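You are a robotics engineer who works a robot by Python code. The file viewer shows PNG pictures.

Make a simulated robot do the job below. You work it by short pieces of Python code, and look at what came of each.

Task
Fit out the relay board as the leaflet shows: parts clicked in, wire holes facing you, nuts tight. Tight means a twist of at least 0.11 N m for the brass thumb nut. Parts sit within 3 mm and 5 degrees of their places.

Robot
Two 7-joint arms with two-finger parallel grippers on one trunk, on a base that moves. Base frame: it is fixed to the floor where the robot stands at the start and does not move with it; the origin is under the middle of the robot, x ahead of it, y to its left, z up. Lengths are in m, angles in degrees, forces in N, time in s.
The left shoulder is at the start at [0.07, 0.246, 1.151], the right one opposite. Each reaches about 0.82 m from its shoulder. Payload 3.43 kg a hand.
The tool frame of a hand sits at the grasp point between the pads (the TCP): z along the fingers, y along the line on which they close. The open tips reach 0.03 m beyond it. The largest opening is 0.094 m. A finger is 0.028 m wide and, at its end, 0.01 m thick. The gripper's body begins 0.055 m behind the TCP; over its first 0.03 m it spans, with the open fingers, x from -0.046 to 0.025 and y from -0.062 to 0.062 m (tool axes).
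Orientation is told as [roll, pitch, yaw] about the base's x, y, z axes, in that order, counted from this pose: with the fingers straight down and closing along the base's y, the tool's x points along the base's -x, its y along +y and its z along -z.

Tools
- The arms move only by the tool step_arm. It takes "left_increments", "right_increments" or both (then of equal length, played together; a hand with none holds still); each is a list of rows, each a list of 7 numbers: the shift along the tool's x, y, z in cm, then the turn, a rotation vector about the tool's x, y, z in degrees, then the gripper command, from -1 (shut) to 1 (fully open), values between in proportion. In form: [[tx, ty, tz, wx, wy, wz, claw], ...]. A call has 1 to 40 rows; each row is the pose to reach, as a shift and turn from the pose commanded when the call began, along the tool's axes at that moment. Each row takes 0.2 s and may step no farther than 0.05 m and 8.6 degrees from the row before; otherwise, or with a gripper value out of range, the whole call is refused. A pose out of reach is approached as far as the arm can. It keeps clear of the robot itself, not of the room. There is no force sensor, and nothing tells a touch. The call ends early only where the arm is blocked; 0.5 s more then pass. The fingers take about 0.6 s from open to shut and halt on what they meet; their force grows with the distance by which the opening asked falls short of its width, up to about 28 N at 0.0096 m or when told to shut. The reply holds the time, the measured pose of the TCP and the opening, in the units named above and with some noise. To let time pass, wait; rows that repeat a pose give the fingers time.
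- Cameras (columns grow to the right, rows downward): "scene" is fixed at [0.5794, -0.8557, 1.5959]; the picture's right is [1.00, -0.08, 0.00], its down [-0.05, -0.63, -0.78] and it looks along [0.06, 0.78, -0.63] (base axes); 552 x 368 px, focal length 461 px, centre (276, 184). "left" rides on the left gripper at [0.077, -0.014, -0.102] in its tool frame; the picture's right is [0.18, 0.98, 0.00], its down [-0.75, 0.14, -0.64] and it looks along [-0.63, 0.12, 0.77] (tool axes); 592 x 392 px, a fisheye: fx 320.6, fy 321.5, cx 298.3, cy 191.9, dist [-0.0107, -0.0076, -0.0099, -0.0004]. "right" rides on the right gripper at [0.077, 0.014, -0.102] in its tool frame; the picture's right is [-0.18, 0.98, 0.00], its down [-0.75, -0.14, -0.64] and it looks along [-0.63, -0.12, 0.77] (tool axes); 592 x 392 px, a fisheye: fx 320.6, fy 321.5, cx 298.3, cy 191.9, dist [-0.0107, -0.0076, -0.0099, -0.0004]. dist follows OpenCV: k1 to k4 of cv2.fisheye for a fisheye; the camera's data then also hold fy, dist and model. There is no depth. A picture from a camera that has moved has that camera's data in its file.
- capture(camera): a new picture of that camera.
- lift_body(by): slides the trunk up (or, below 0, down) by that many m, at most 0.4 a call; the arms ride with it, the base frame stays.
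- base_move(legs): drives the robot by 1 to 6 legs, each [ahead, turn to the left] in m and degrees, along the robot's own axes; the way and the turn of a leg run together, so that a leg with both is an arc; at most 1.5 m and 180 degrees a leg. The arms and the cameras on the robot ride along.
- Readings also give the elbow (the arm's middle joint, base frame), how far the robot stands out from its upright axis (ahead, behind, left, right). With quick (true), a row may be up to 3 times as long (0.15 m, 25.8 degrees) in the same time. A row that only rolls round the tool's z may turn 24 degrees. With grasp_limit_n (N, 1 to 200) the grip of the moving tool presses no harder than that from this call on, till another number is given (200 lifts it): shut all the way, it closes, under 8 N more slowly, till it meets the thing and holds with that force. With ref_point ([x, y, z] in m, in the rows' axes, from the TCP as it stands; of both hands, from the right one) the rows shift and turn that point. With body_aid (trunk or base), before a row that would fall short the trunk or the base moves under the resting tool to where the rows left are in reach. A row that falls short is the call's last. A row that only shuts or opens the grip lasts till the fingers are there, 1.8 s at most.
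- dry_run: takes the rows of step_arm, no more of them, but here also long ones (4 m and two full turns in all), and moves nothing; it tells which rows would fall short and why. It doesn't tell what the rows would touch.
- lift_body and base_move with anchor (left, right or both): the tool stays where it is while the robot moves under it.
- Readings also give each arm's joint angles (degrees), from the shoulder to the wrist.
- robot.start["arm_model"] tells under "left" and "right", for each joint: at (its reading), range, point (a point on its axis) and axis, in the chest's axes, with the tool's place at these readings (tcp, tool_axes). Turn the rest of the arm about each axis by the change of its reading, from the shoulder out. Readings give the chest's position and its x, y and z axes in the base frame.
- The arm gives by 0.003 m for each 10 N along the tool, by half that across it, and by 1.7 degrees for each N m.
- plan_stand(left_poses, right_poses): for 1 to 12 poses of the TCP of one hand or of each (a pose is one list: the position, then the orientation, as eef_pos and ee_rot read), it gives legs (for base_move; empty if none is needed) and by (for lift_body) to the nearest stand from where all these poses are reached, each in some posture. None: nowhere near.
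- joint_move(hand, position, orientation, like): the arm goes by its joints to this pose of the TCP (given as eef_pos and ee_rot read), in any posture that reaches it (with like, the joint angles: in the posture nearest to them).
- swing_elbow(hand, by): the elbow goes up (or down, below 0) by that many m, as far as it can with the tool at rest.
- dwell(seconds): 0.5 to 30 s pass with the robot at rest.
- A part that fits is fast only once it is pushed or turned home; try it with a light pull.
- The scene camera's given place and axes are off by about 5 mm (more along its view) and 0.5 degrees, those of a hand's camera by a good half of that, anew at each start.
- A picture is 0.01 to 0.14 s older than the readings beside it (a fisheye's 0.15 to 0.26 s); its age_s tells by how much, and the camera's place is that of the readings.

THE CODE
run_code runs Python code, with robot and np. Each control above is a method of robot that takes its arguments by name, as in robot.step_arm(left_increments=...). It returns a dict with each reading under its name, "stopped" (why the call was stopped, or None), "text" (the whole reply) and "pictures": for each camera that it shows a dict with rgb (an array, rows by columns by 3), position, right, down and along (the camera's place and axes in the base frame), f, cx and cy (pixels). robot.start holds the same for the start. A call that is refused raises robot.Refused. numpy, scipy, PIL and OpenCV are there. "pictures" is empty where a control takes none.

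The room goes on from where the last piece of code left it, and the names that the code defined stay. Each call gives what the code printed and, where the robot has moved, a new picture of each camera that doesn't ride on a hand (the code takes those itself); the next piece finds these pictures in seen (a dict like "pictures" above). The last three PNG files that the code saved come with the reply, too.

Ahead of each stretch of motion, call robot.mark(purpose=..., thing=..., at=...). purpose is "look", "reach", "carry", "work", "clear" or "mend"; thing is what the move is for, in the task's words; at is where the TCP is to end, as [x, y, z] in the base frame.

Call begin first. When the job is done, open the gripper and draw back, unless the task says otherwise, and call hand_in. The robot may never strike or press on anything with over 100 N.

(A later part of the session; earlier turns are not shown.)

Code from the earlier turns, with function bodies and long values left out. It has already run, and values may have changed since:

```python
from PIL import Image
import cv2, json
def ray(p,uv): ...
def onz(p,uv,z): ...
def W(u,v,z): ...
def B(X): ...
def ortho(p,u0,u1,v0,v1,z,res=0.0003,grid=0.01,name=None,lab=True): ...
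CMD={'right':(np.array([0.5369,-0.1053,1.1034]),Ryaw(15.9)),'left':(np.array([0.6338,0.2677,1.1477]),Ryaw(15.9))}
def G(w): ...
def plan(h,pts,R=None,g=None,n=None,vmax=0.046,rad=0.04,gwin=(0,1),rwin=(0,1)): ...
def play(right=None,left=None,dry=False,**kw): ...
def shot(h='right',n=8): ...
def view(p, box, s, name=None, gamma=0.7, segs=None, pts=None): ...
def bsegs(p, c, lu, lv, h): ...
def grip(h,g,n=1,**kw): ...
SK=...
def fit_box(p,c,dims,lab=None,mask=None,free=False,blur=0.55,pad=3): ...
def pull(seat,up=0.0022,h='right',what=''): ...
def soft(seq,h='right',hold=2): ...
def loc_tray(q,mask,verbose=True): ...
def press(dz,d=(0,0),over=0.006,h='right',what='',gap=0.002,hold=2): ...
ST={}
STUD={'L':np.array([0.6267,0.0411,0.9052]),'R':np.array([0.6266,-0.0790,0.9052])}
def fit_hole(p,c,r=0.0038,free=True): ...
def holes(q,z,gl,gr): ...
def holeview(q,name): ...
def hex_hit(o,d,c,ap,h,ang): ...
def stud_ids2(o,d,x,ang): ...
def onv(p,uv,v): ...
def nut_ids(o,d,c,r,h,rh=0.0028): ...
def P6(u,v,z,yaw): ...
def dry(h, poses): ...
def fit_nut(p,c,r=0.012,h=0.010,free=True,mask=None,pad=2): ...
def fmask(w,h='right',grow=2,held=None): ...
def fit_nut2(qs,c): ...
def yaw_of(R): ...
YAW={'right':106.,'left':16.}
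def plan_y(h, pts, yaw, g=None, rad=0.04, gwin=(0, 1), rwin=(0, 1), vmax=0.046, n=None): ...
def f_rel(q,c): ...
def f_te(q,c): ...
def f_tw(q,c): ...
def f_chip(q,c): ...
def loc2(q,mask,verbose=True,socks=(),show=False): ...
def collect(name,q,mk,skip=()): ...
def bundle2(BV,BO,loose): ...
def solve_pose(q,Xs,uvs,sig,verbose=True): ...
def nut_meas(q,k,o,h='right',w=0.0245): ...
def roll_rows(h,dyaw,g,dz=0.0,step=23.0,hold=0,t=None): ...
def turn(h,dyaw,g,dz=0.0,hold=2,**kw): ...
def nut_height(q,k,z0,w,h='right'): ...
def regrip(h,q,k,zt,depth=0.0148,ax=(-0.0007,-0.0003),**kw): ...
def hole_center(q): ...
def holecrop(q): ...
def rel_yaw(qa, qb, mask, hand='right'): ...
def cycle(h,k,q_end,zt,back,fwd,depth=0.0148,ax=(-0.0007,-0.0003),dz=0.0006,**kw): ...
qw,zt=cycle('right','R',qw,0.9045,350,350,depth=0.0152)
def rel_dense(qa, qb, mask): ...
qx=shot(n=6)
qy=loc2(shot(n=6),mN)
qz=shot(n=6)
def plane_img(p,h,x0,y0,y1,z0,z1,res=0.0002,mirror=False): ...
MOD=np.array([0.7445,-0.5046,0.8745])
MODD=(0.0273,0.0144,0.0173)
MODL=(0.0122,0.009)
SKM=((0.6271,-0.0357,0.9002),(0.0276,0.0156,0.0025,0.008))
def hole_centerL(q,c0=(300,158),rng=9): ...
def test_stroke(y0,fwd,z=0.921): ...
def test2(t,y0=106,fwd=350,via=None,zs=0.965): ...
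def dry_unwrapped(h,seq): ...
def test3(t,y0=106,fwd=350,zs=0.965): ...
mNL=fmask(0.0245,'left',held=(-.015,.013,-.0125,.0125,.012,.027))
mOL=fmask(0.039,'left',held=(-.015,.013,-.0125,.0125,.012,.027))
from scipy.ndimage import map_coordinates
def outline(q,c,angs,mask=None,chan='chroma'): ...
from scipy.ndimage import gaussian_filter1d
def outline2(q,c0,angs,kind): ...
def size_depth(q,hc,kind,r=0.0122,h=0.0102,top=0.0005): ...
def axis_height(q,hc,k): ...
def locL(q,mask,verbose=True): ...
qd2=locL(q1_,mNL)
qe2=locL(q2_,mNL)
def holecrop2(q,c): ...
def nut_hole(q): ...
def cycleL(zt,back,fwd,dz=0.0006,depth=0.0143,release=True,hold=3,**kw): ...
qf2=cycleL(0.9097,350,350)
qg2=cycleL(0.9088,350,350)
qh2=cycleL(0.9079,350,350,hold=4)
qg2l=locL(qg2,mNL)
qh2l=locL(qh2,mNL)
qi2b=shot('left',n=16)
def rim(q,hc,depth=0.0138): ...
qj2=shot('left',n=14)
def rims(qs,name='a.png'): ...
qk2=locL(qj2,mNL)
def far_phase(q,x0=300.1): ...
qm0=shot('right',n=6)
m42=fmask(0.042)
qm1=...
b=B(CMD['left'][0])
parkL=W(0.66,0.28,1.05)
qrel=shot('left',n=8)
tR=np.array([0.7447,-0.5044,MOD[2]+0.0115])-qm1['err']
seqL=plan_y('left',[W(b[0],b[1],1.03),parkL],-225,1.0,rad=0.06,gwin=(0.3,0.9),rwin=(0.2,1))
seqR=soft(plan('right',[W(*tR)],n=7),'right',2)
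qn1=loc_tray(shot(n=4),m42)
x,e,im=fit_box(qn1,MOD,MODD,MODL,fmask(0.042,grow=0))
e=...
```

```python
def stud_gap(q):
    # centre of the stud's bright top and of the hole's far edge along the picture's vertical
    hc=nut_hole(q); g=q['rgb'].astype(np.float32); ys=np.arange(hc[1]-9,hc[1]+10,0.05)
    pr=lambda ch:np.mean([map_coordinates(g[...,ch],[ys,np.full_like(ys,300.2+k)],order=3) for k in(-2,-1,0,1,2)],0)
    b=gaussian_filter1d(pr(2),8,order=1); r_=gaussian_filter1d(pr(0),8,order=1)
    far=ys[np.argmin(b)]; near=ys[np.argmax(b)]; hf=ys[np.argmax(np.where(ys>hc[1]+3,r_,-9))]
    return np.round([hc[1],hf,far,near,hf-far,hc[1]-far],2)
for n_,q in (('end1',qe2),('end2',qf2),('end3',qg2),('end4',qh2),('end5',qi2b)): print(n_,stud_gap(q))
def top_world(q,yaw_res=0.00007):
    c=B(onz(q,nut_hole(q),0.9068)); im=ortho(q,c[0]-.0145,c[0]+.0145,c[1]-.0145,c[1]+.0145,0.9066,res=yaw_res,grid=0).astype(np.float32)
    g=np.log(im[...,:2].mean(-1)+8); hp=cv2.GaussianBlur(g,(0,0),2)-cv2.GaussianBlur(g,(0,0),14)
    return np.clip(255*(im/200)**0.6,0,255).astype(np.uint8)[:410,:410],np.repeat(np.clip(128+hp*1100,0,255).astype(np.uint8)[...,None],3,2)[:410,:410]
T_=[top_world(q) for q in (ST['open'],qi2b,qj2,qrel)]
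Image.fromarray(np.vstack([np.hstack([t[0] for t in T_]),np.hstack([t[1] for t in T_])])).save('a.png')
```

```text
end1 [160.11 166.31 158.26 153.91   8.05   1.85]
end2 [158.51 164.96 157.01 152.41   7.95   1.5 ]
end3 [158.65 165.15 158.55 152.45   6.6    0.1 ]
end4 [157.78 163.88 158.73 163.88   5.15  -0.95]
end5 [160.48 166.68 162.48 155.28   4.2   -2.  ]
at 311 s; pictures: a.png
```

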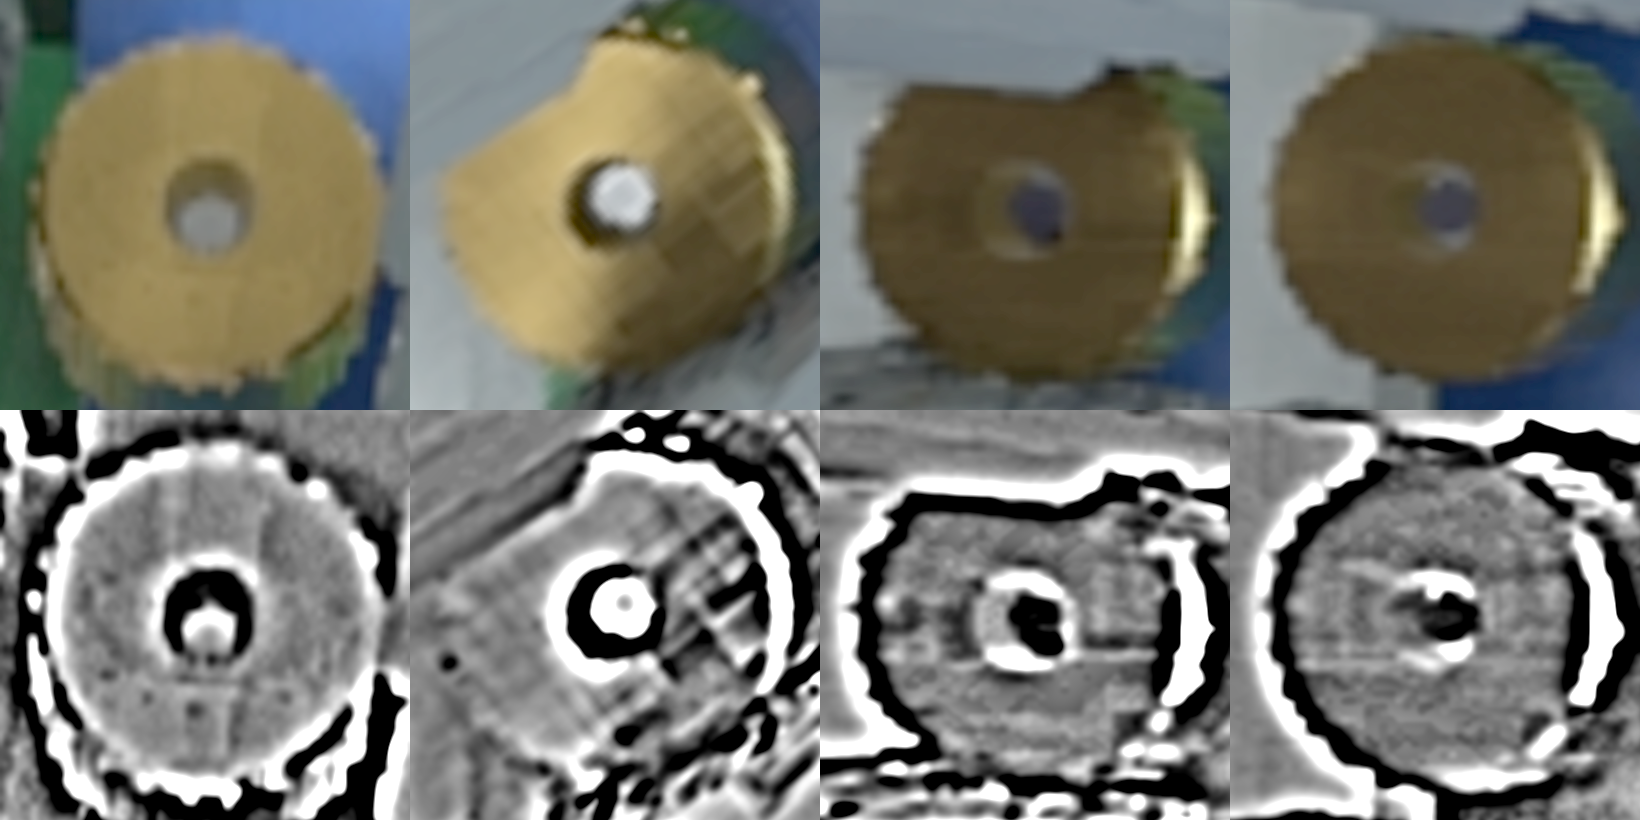

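```python
def stud_gap2(q,hc):
    g=q['rgb'].astype(np.float32); ys=np.arange(hc[1]-9,hc[1]+10,0.05)
    pr=lambda ch:np.mean([map_coordinates(g[...,ch],[ys,np.full_like(ys,hc[0]+k)],order=3) for k in(-2,-1,0,1,2)],0)
    B_,R_=pr(2),pr(0); b=gaussian_filter1d(B_,8,order=1); r_=gaussian_filter1d(R_,8,order=1)
    far=ys[np.argmin(np.where((ys>hc[1]-4)&(ys<hc[1]+4.5),b,9))]; near=ys[np.argmax(np.where(ys<far,b,-9))]; hf=ys[np.argmax(np.where(ys>hc[1]+3,r_,-9))]
    d=ray(q,hc); inc=np.degrees(np.arccos(-d[2]))
    return np.round([hf,far,near,hf-far,hf-(far+near)/2,inc],2),ys,B_,R_
im=np.full((8*120,800,3),255,np.uint8)
for i,(n_,q,hc) in enumerate((('R qw',qw,hole_center(qw)),('R qx',qx,hole_center(qx)),('R qy',qy,hole_center(qy)),('R qz',qz,hole_center(qz)),('L end3',qg2,nut_hole(qg2)),('L end4',qh2,nut_hole(qh2)),('L open',ST['open'],nut_hole(ST['open'])),('L end5',qi2b,nut_hole(qi2b)))):
    o,ys,B_,R_=stud_gap2(q,hc); print(n_,o)
    for P,col in ((B_,(0,0,255)),(R_,(255,0,0))): cv2.polylines(im,[np.stack([(ys-o[0]+15)*40,115+i*120-P*0.43],1).astype(np.int32)],False,col,1)
    cv2.putText(im,n_,(700,15+i*120),0,0.45,(0,0,0),1)
for k in range(0,800,40): im[::4,k]=150
Image.fromarray(im).save('a.png')
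Image.fromarray(np.hstack([holecrop2(q,hole_center(q)) for q in (qw,qx,qy,qz)]+[holecrop2(q,nut_hole(q)) for q in (qh2,qi2b,qj2,qrel)])).save('b.png')
for n_,q in (('end3',qg2l),('end4',qh2l),('end5',locL(qi2b,mNL,False)),('twist',qk2),('released',locL(qrel,mOL,False)),('open',ST['open'])): print(n_,axis_height(q,nut_hole(q),'L'))
```

```text
R qw [166.65 162.1  155.45   4.55   7.88  34.28]
R qx [166.69 162.49 155.44   4.2    7.73  34.16]
R qy [165.45 161.2  154.1    4.25   7.8   33.97]
R qz [165.53 161.18 154.03   4.35   7.93  34.04]
L end3 [165.15 158.55 152.45   6.6    9.65  33.99]
L end4 [163.88 158.63 151.93   5.25   8.6   33.86]
L open [163.92 158.52 152.47   5.4    8.43  34.05]
L end5 [166.68 162.43 155.28   4.25   7.83  34.3 ]
end3 (np.float64(0.9078501325886825), np.float64(0.0001025693667277139))
end4 (np.float64(0.9068978533674941), np.float64(0.0001588168680627969))
end5 (np.float64(0.9065377918397128), np.float64(8.239474769777621e-05))
twist (np.float64(0.9066698609844595), np.float64(0.00033211867876082744))
released (np.float64(0.9067768520879225), np.float64(0.00023524192239631164))
open (np.float64(0.906808162386083), np.float64(0.0005553365142204161))
at 311 s; pictures: a.png, b.png
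```

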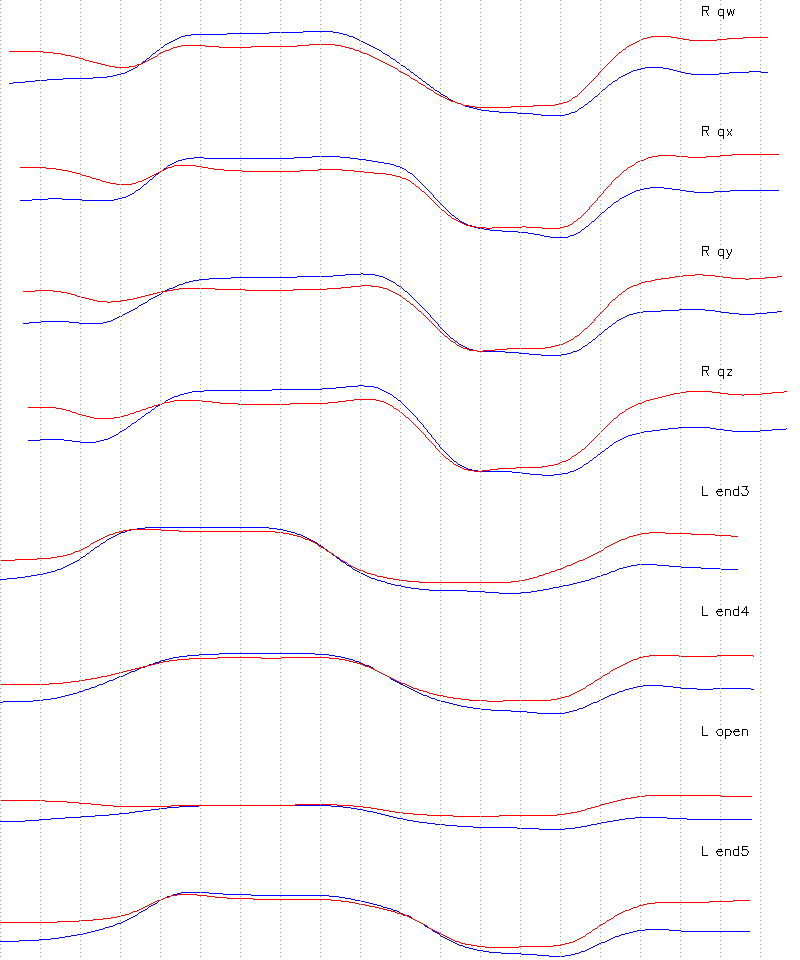

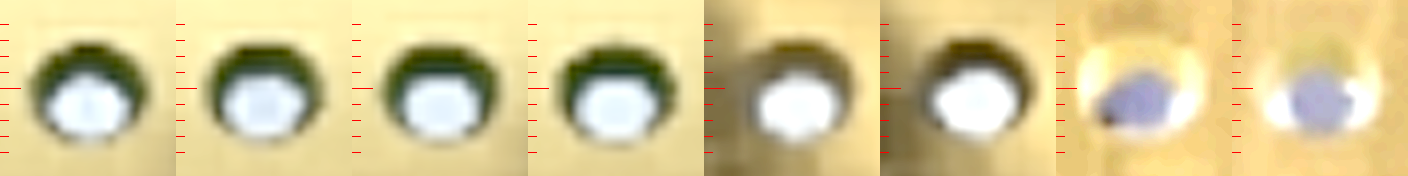

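```python
tL=np.array([STUD['L'][0],STUD['L'][1],0.9067+0.0143])-np.array([0.0018,0.0022,-0.0014])
seqL=soft(plan_y('left',[W(tL[0],tL[1],1.02),W(*tL)],-160,G(0.034),rad=0.06,gwin=(0.05,0.55),rwin=(0,0.8)),'left',3)
txt=play(left=seqL,dry=True); print(len(seqL),txt); assert txt.startswith('every row')
robot.mark(purpose='reach',thing='second brass thumb nut, for the last twist',at=W(*tL).tolist())
r=play(left=seqL); YAW['left']=-160.0; print(r['left_joint angles'],r["left joints allow a turn about the tool's z of"])
qo0=shot('left',n=8); view(qo0,(0,0,592,392),2,'a.png',gamma=0.85)
qo1=locL(qo0,fmask(0.042,'left',held=(-.015,.013,-.0125,.0125,.012,.027)))
print(nut_hole(qo1),axis_height(qo1,nut_hole(qo1),'L'),'axis in tool',np.round(qo1['R'].T@(W(*STUD['L'][:2],0.9067)-qo1['t'])*1000,2))
view(qo1,(250,110,350,200),9,'b.png')
```

```text
16 every row is in reach
left t 314.1 cmd [0.6249 0.0389 0.9224] read-cmd mm [ 0.7  1.9 -1.3] rot [0.1, -0.3, -159.9] w 0.034
[116.0, 31.2, 60.7, 132.0, -61.0, -75.9, -61.3] [120.0, -310.0]
cam tcp - cmd mm [ 0.5  1.6 -1.1] [   0.15   -0.09 -159.85]
loc n 5 shift mm [ 1.59  1.67 -0.92] deg [-0.14 -0.09  0.13] med px 0.24
K2[ 0.03 -0.  ] K3[-0.02  0.04] K4[-0.18 -0.29] K5[0.2 0.3] X4[-0.18  0.09]
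true tcp [0.6272 0.0418 0.9203] err mm [ 2.26  2.87 -2.13] rpy [   0.29   -0.01 -159.72]
[301.0103 159.4804] (np.float64(0.9064187075346519), np.float64(0.00012563019761848476)) axis in tool [-0.51  0.57 13.58]
at 314 s; pictures: scene, a.png, b.png
```

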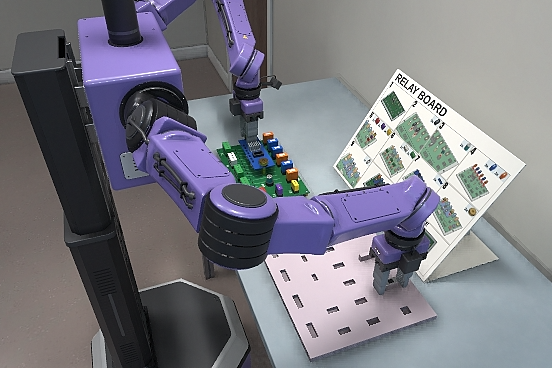

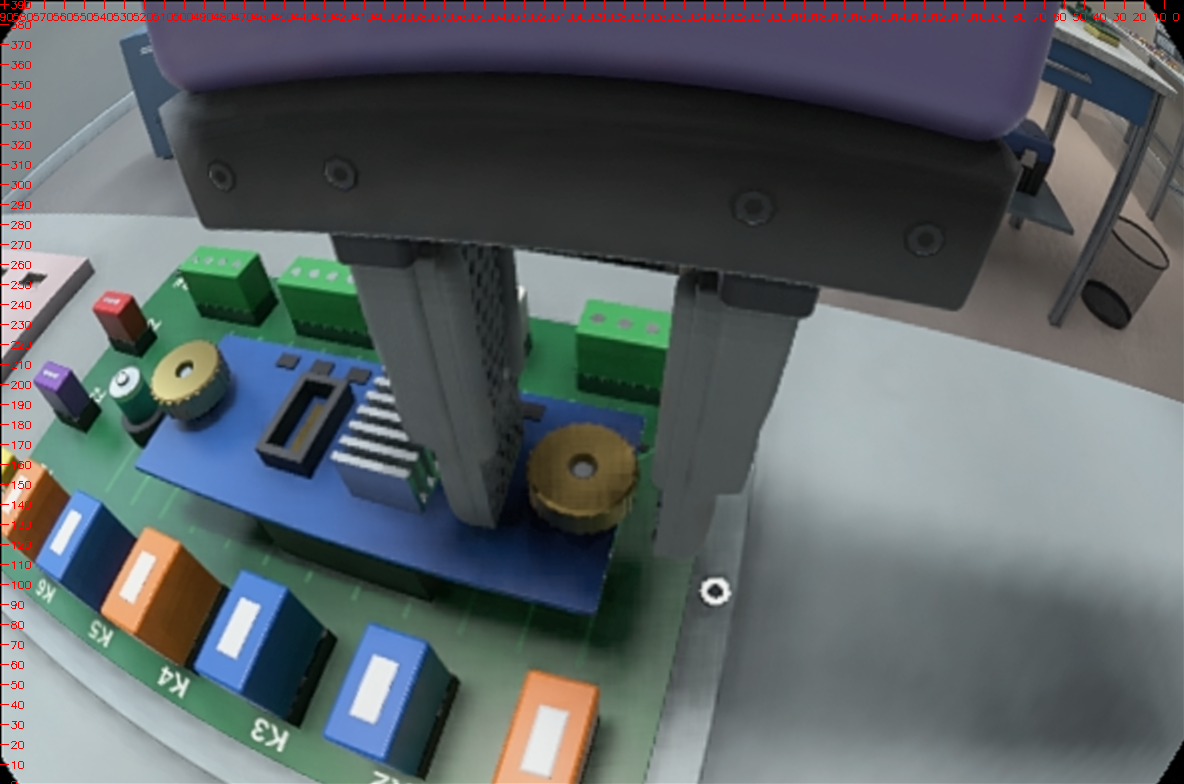

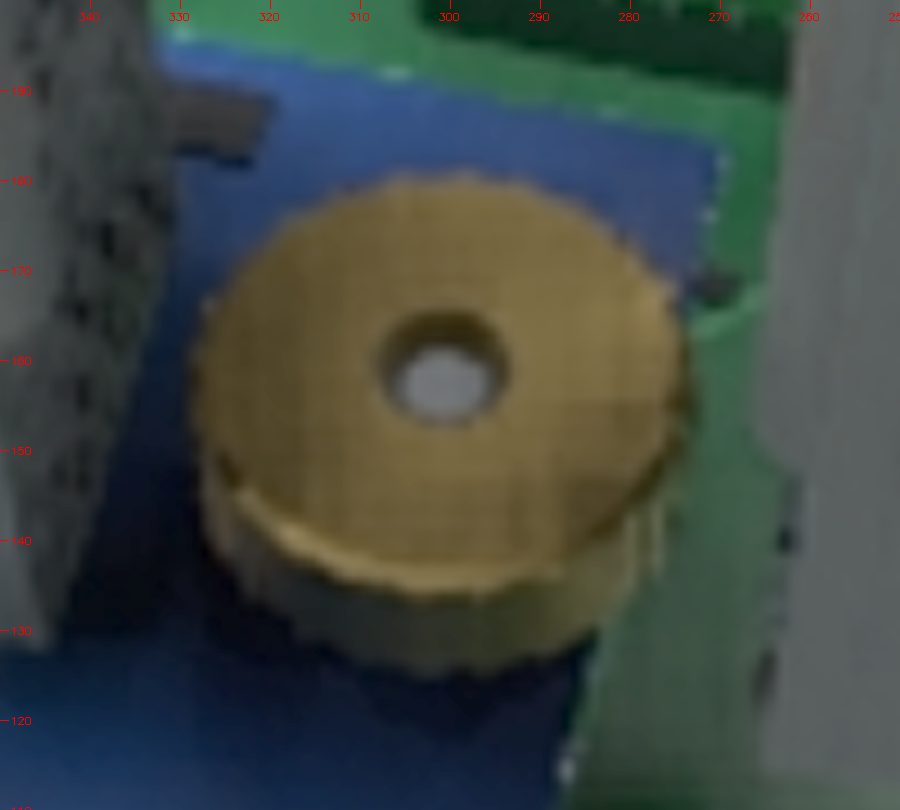

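```python
print('gap before',stud_gap2(qo1,nut_hole(qo1))[0])
robot.mark(purpose='work',thing='second brass thumb nut: tighten',at=CMD['left'][0].tolist())
grip('left',-1,grasp_limit_n=20); qp0=shot('left',n=10)
r=turn('left',-68,-1,hold=3); qp1a=shot('left',n=1); qp1=shot('left',n=12)
print('ages',qp1a['raw'].get('age_s'),qp1['raw'].get('age_s'))
for q in (qp1a,qp1):
    dy=rel_dense(qh2l,q,mNL); print('yaw lag against the free stroke',dy,'-> twist N m',dy/1.7)
print('hole',nut_hole(qp0),nut_hole(qp1),'gap after',stud_gap2(qp1,nut_hole(qp1))[0])
rims([qi2b,qj2,qo1,qp0,qp1])
Image.fromarray(np.vstack([np.hstack([view(p,(275,168,325,190),13,gamma=0.6),view(p,(275,124,325,146),13,gamma=0.5)]) for p in (qi2b,qp0,qp1)])).save('b.png')
```

```text
gap before [165.43 161.08 154.03   4.35   7.88  34.4 ]
left t 315.3 cmd [0.6249 0.0389 0.9224] read-cmd mm [ 0.8  1.7 -1.3] rot [0.1, -0.4, -159.8] w 0.0233
cam tcp - cmd mm [ 0.7  1.4 -1.2] [   0.1    -0.13 -159.78]
left t 317.0 cmd [0.6249 0.0389 0.9224] read-cmd mm [ 2.5  0.8 -0.3] rot [-0.1, -0.1, 132.2] w 0.0233
joints [106.6, 34.8, 68.9, 132.0, -62.3, -86.3, -124.5]
cam tcp - cmd mm [ 1.2  1.  -1.7] [ -0.06   0.04 132.28]
cam tcp - cmd mm [ 1.2  1.  -1.7] [ -0.06   0.04 132.28]
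ages 0.181 0.181
loc n 30 shift mm [ 0.01 -0.15 -0.65] deg [-0.14 -0.19  0.16] med px 0.19
motion deg [-0.144 -0.193  0.162] mm [ 0.19 -0.55 -0.97]
yaw lag against the free stroke 0.16182336383173468 -> twist N m 0.09519021401866747
loc n 30 shift mm [ 0.01 -0.16 -0.65] deg [-0.14 -0.19  0.16] med px 0.18
motion deg [-0.144 -0.195  0.163] mm [ 0.18 -0.55 -0.97]
yaw lag against the free stroke 0.1626038300051484 -> twist N m 0.09564931176773435
hole [300.4609 159.2484] [300.5473 159.6859] gap after [165.59 161.24 154.04   4.35   7.95  34.32]
at 317 s; pictures: scene, a.png, b.png
```

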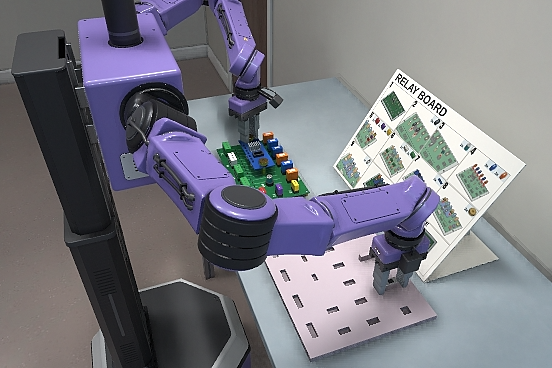

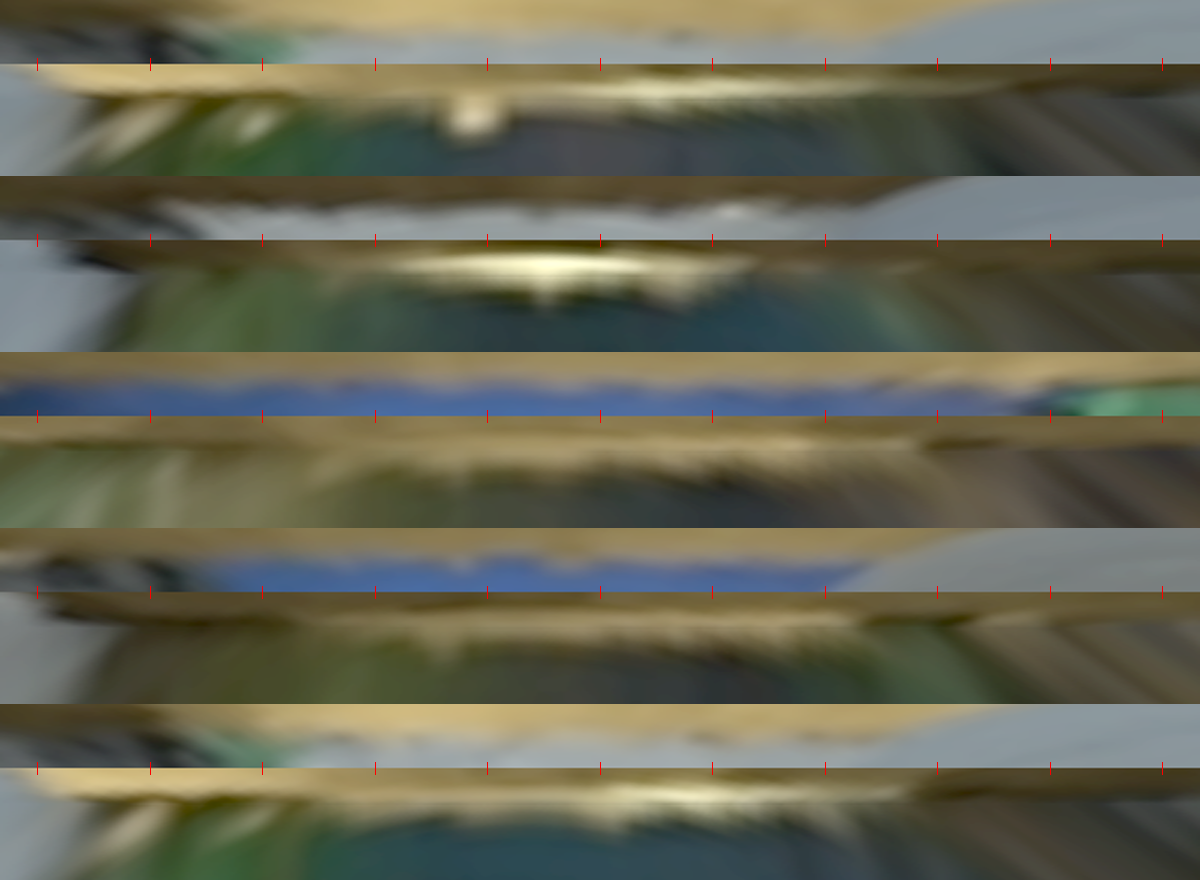

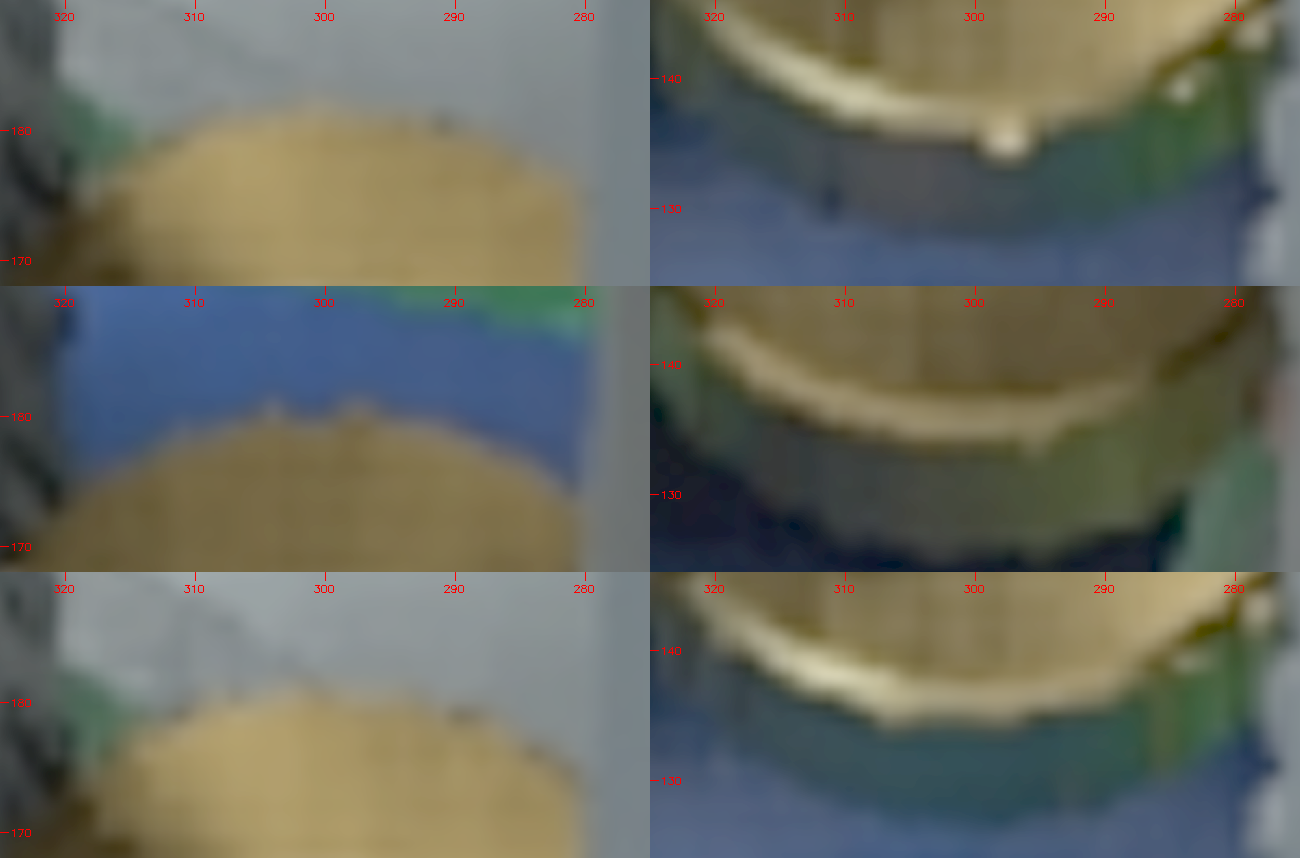

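```python
robot.mark(purpose='reach',thing='grey module on the tray (left hand lets go of the nut)',at=CMD['right'][0].tolist())
r=play(left=[(CMD['left'][0],CMD['left'][1],G(0.033))],right=[(CMD['right'][0],CMD['right'][1],-1)],grasp_limit_n=200)
qq0=shot('left',n=8); dy=rel_dense(locL(qp1,mNL,False),qq0,mOL); print('left spring-back',dy)
qM=loc_tray(shot(n=6),fmask(0.030)); MODD=(0.0268,0.0141,0.0172); MODL=(0.012,0.009)
x,e,im=fit_box(qM,MOD,MODD,MODL,fmask(0.027,grow=0),pad=1); print('module',x,e)
offM=np.r_[x,MOD[2]]-B(qM['t']); oM=qM['R'].T@(W(*np.r_[x,MOD[2]])-qM['t']); print('off',np.round(offM*1000,2),'tool',np.round(oM*1000,2))
view(qM,(215,85,385,215),6,'a.png',segs=bsegs(qM,np.r_[x,MOD[2]],*MODD))
```

```text
right t 317.6 cmd [ 0.7417 -0.5067  0.8865] read-cmd mm [ 3.2  0.2 -0.4] rot [0.1, 0.1, -73.7] w 0.0265
left t 317.6 cmd [0.6249 0.0389 0.9224] read-cmd mm [ 2.7  0.6 -0.4] rot [-0.1, -0.1, 132.2] w 0.033
cam tcp - cmd mm [ 1.5  0.8 -1.8] [ -0.07   0.03 132.27]
loc n 30 shift mm [ 0.12 -0.08 -0.03] deg [-0.   -0.02  0.02] med px 0.12
motion deg [-0.    -0.02   0.019] mm [ 0.14 -0.1  -0.04]
left spring-back 0.019270110532530155
cam tcp - cmd mm [ 3.   1.5 -1.8] [  0.21   0.26 -73.71]
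loc n 7 shift mm [0.32 0.69 1.78] deg [ 0.14 -0.08 -0.  ] med px 0.13
['pic0', 'pic1', 'prel3', 'prel4', 'pfu2', 'pte2', 'pte3'] err mm [ 3.42  2.48 -0.22] rpy [  0.3    0.4  -73.71]
module [ 0.7449 -0.5047] 22.327982142508464
off [ -0.28  -0.47 -11.77] tool [-0.55 -0.35 11.77]
at 318 s; pictures: scene, a.png
```

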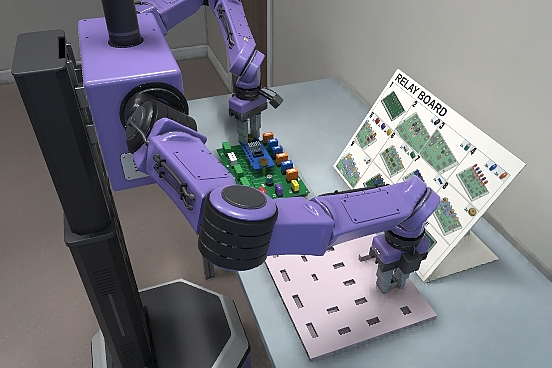

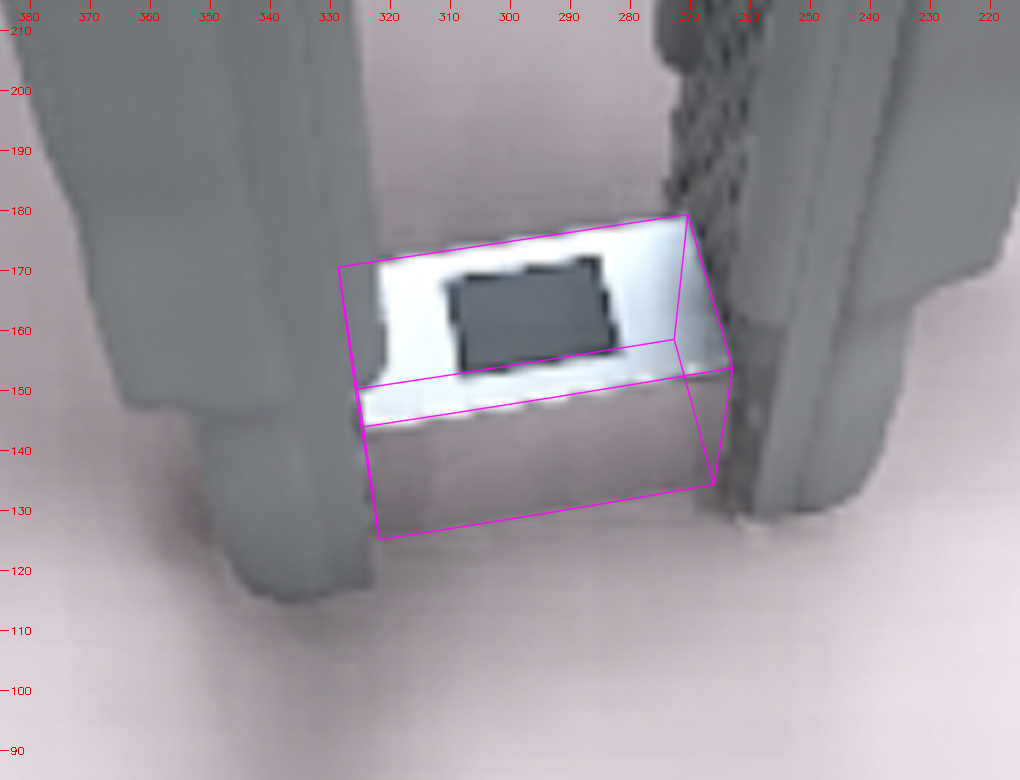

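```python
SK['M']=SKM; HM=0.0172
bL=B(CMD['left'][0]); bR=B(CMD['right'][0])
tM=np.array(SKM[0])+[0,0,HM+0.0112]-offM-np.array([0.002,0.0024,-0.0012])
seqL=plan_y('left',[W(bL[0],bL[1],1.03),parkL],-228,1.0,rad=0.06,gwin=(0.3,0.9))
seqR=soft(plan('right',[W(bR[0],bR[1],0.988),W(tM[0],tM[1],0.988),W(*tM)],rad=0.045),'right',2)
txt=play(left=seqL,right=seqR,dry=True); print(len(seqL),len(seqR),txt); assert txt.startswith('every row')
robot.mark(purpose='carry',thing='grey module to its socket on the blue board',at=W(*tM).tolist())
r=play(left=seqL,right=seqR); print(r['right_joint angles'])
mM=fmask(0.027,held=(-0.009,0.008,-0.014,0.014,0.0105,0.038))
qH0=shot(n=8); view(qH0,(0,0,592,392),2,'b.png',gamma=0.85)
qH=loc2(qH0,mM,socks=('M',),show=True)
c=B(qH['t']+qH['R']@oM); x,e,im=fit_box(qH,c,MODD,MODL,fmask(0.027,grow=0),pad=1)
print('by offset',np.round((c-SKM[0])*1000,2),'by fit',np.round((x-SKM[0][:2])*1000,2),e)
view(qH,(225,80,375,200),7,'a.png',segs=bsegs(qH,c,*MODD)+bsegs(qH,SKM[0],0.0276,0.0156,0.008))
```

```text
10 19 every row is in reach
right t 321.5 cmd [ 0.6254 -0.0376  0.9416] read-cmd mm [-0.1  0.5 -0.4] rot [0.1, 0.1, -73.7] w 0.0265
left t 321.5 cmd [0.66 0.28 1.05] read-cmd mm [-0.5  2.1 -0.9] rot [0.0, -0.1, 132.1] w 0.0923
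[152.6, -6.4, 44.1, 124.4, -16.3, -39.2, 164.7]
cam tcp - cmd mm [1.3 0.7 0.1] [  0.15   0.25 -73.69]
loc n 7 shift mm [ 0.38  2.9  -1.46] deg [-0.42  0.17 -0.12] med px 0.29
   p5 [0.15 0.12];   p6 [0.15 0.24];   K2 [-0.01 -0.  ];   K3 [0.09 0.12];   K4 [-0.19 -0.21];   K5 [0.   0.04];   X2 [-0.39 -0.76];
true tcp [ 0.6266 -0.0347  0.9408] err mm [ 1.26  2.9  -0.79] rpy [ -0.01  -0.17 -73.81]
by offset [-0.8   0.38 28.82] by fit [-0.84  0.37] 22.835203304374893
at 322 s; pictures: scene, b.png, a.png
```

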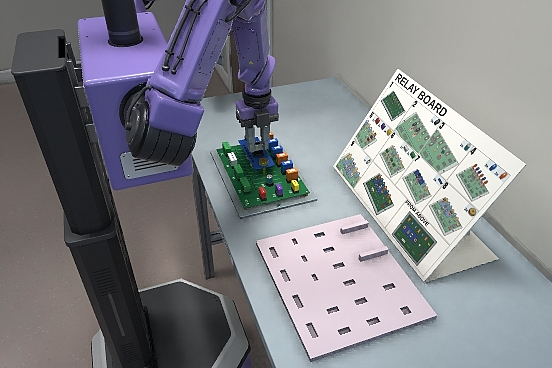

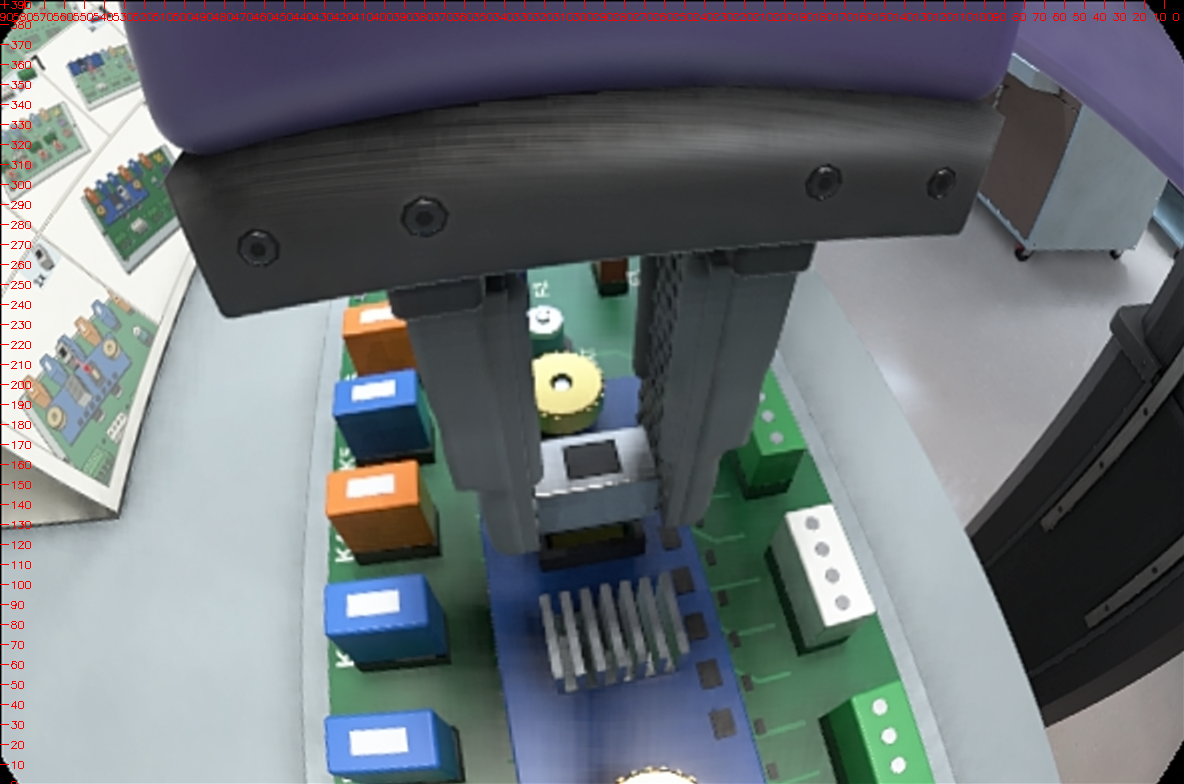

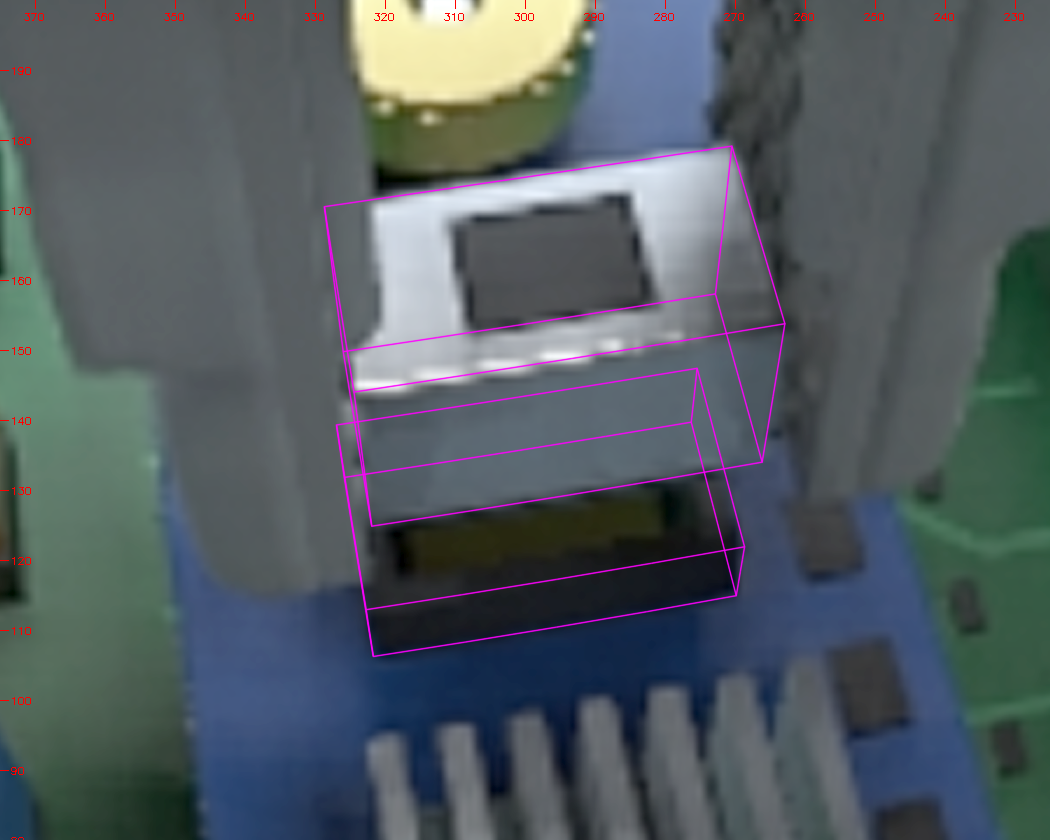

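```python
view(qH,(500,120,592,290),6,'c.png',gamma=1.3)
dM=(c-SKM[0]); dzM=dM[2]-HM
r,seatM=press(dzM,-dM[:2]*0.92,over=0.007,what='grey module',gap=dzM-0.008)
qP=loc2(shot(n=6),mM,show=True)
cP=B(qP['t']+qP['R']@oM); x,e,im=fit_box(qP,cP,MODD,MODL,fmask(0.027,grow=0),pad=1)
print('top above rim',np.round((cP-SKM[0])*1000,2),'want',HM*1000,'by fit',np.round((x-SKM[0][:2])*1000,2),e)
view(qP,(225,90,375,205),7,'a.png',segs=bsegs(qP,np.array(SKM[0])+[0,0,HM],*MODD)+bsegs(qP,SKM[0],0.0276,0.0156,0.008))
view(qP,(225,90,375,205),7,'b.png',gamma=0.55)
```

```text
right t 323.2 cmd [ 0.6261 -0.038   0.923 ] read-cmd mm [0.7 1.2 7.2] rot [0.3, 0.2, -73.7] w 0.0265
cam tcp - cmd mm [1.6 1.1 6.7] [  0.36   0.37 -73.73]
loc n 5 shift mm [-0.13  2.27 -2.25] deg [-0.24  0.02 -0.14] med px 0.4
   p5 [0.37 0.45];   K2 [0.03 0.  ];   K3 [0.03 0.13];   K4 [-0.19 -0.11];   X2 [-0.32 -0.58];
true tcp [ 0.6273 -0.035   0.9277] err mm [1.23 2.98 4.74] rpy [  0.33   0.13 -73.87]
top above rim [-0.03  0.17 15.72] want 17.2 by fit [-0.07  0.17] 21.989349474084655
at 323 s; pictures: scene, c.png, a.png, b.png
```

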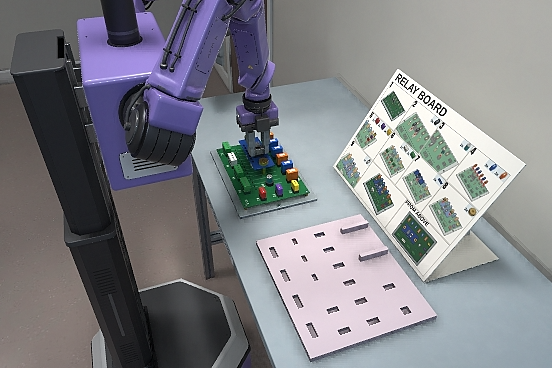

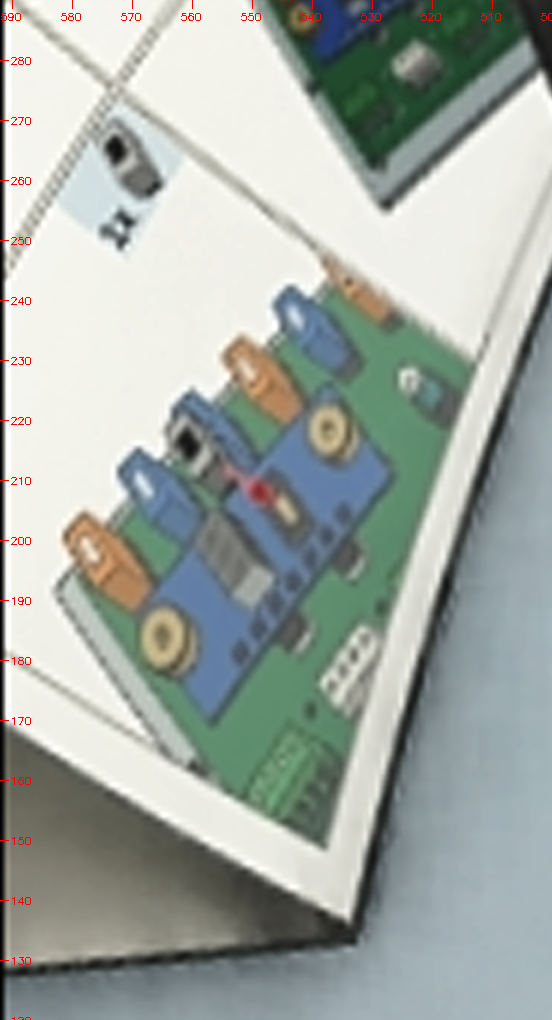

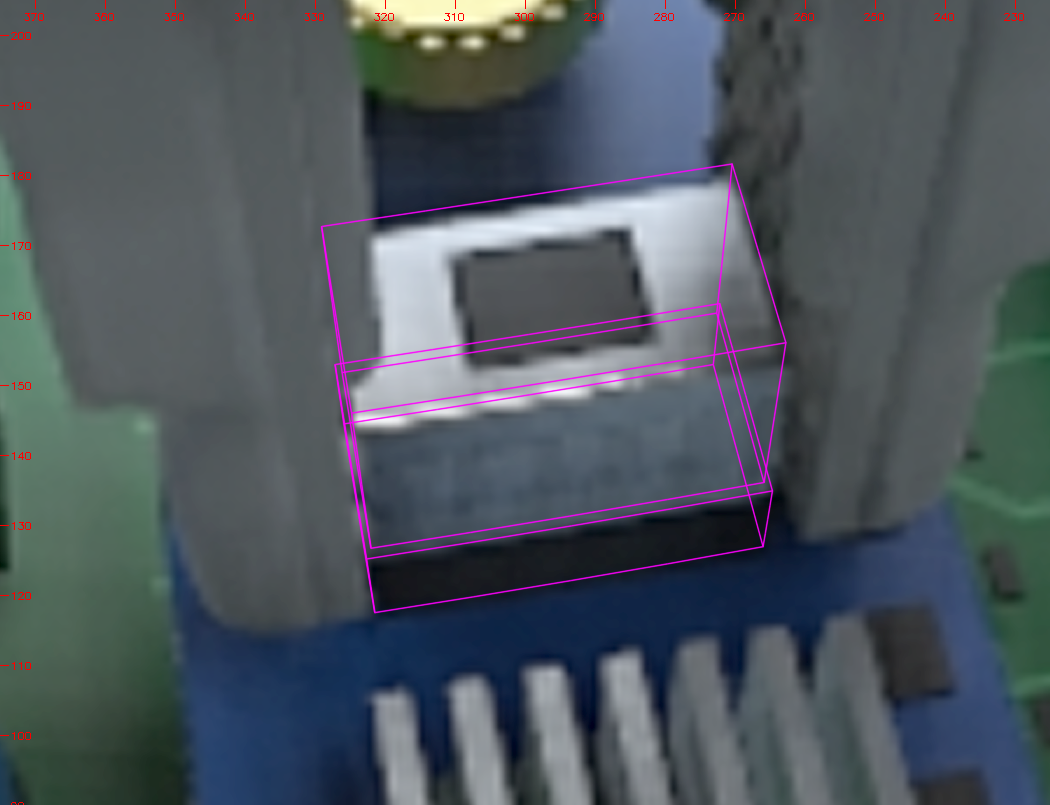

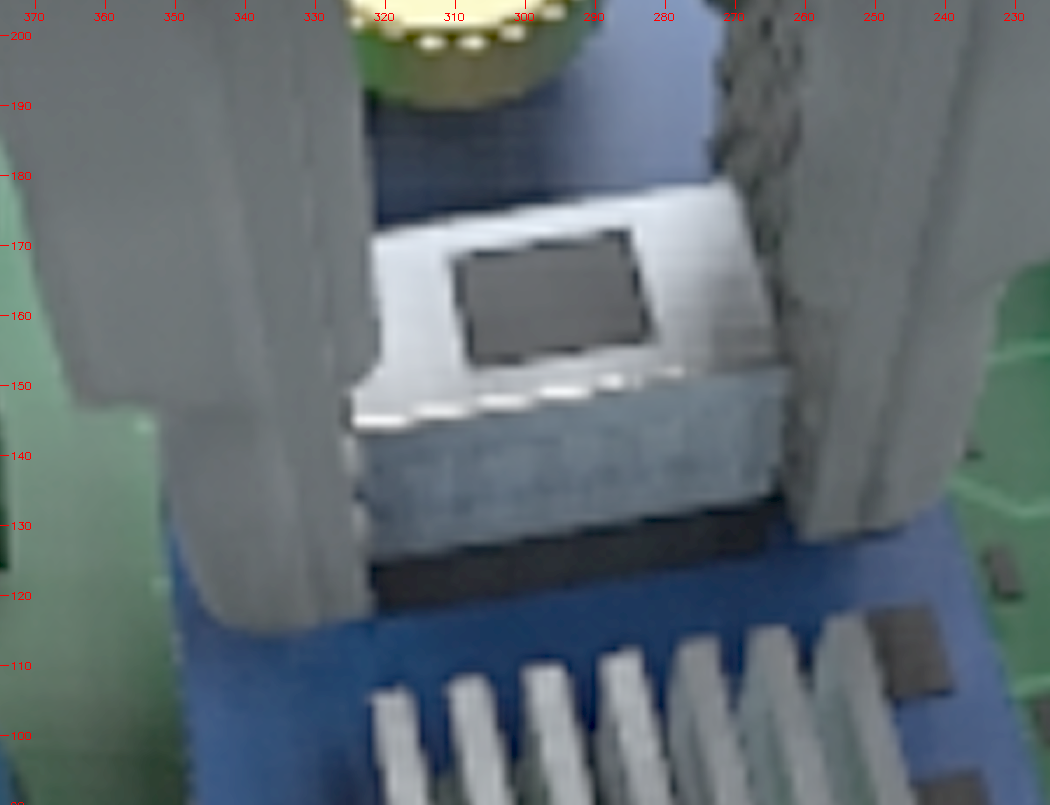

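```python
r=pull(0.9291,up=0.002,what='grey module')
qU0=shot(n=6); qU=loc2(qU0,mM,show=True)
cU=B(qU['t']+qU['R']@oM); print('rise mm',round((cU[2]-cP[2])*1000,2),'pull mm',round(-(qU['err'][2]-qH['err'][2])*1000,2))
rel_dense(qP,qU0,mM)
Image.fromarray(np.hstack([view(q,(250,100,340,190),7,gamma=0.55) for q in (qP,qU)])).save('a.png')
```

```text
right t 323.9 cmd [ 0.6261 -0.038   0.9311] read-cmd mm [ 1.   1.2 -0.6] rot [-0.1, 0.1, -73.7] w 0.0265
cam tcp - cmd mm [ 1.5  0.2 -2. ] [  0.03   0.16 -73.6 ]
loc n 5 shift mm [ 0.33  3.09 -1.52] deg [-0.18 -0.01 -0.3 ] med px 0.36
   p5 [0.45 0.37];   K2 [ 0.02 -0.  ];   K3 [0.03 0.15];   K4 [-0.17 -0.11];   X2 [-0.38 -0.63];
true tcp [ 0.6275 -0.0349  0.9278] err mm [ 1.41  3.04 -3.31] rpy [  0.04  -0.02 -73.9 ]
rise mm 0.1 pull mm 2.52
loc n 30 shift mm [ 0.26  0.05 -0.1 ] deg [-0.03  0.11 -0.01] med px 0.09
motion deg [-0.033  0.111 -0.012] mm [ 0.04 -0.01 -0.03]
at 324 s; pictures: scene, a.png
```

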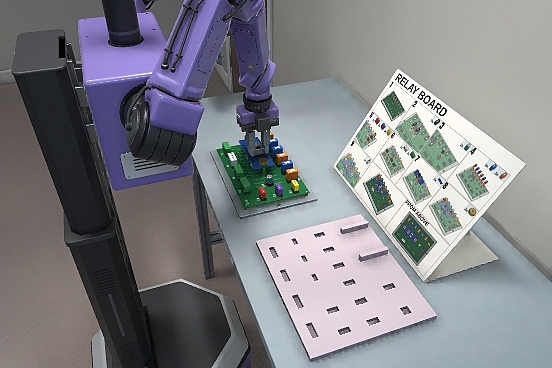

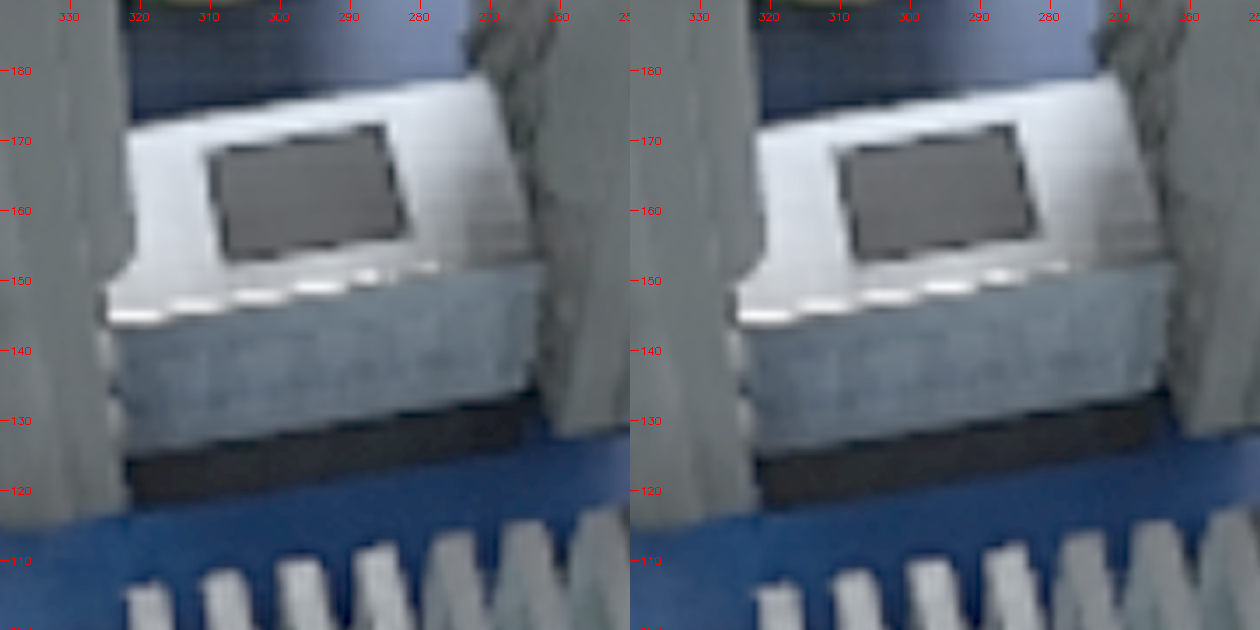

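```python
def enh(q,box,s,lo=2,hi=98):
    im=view(q,box,s,gamma=1.0).astype(np.float32); a=np.percentile(im[25:,45:],lo,axis=(0,1)); b=np.percentile(im[25:,45:],hi,axis=(0,1))
    return np.clip((im-a)/(b-a+1e-3)*255,0,255).astype(np.uint8)
rows=[]
for q in (qo1,qq0,qp0,qp1):
    hc=nut_hole(q); rows.append(np.hstack([enh(q,(272,hc[1]+8,328,hc[1]+27),12)[:225],enh(q,(272,hc[1]-38,328,hc[1]-19),12)[:225]]))
Image.fromarray(np.vstack(rows)).save('a.png')
Image.fromarray(np.hstack([view(q,(265,118,335,188),9,gamma=0.6) for q in (qo1,qq0)])).save('b.png')
```

```text
at 324 s; pictures: a.png, b.png
```

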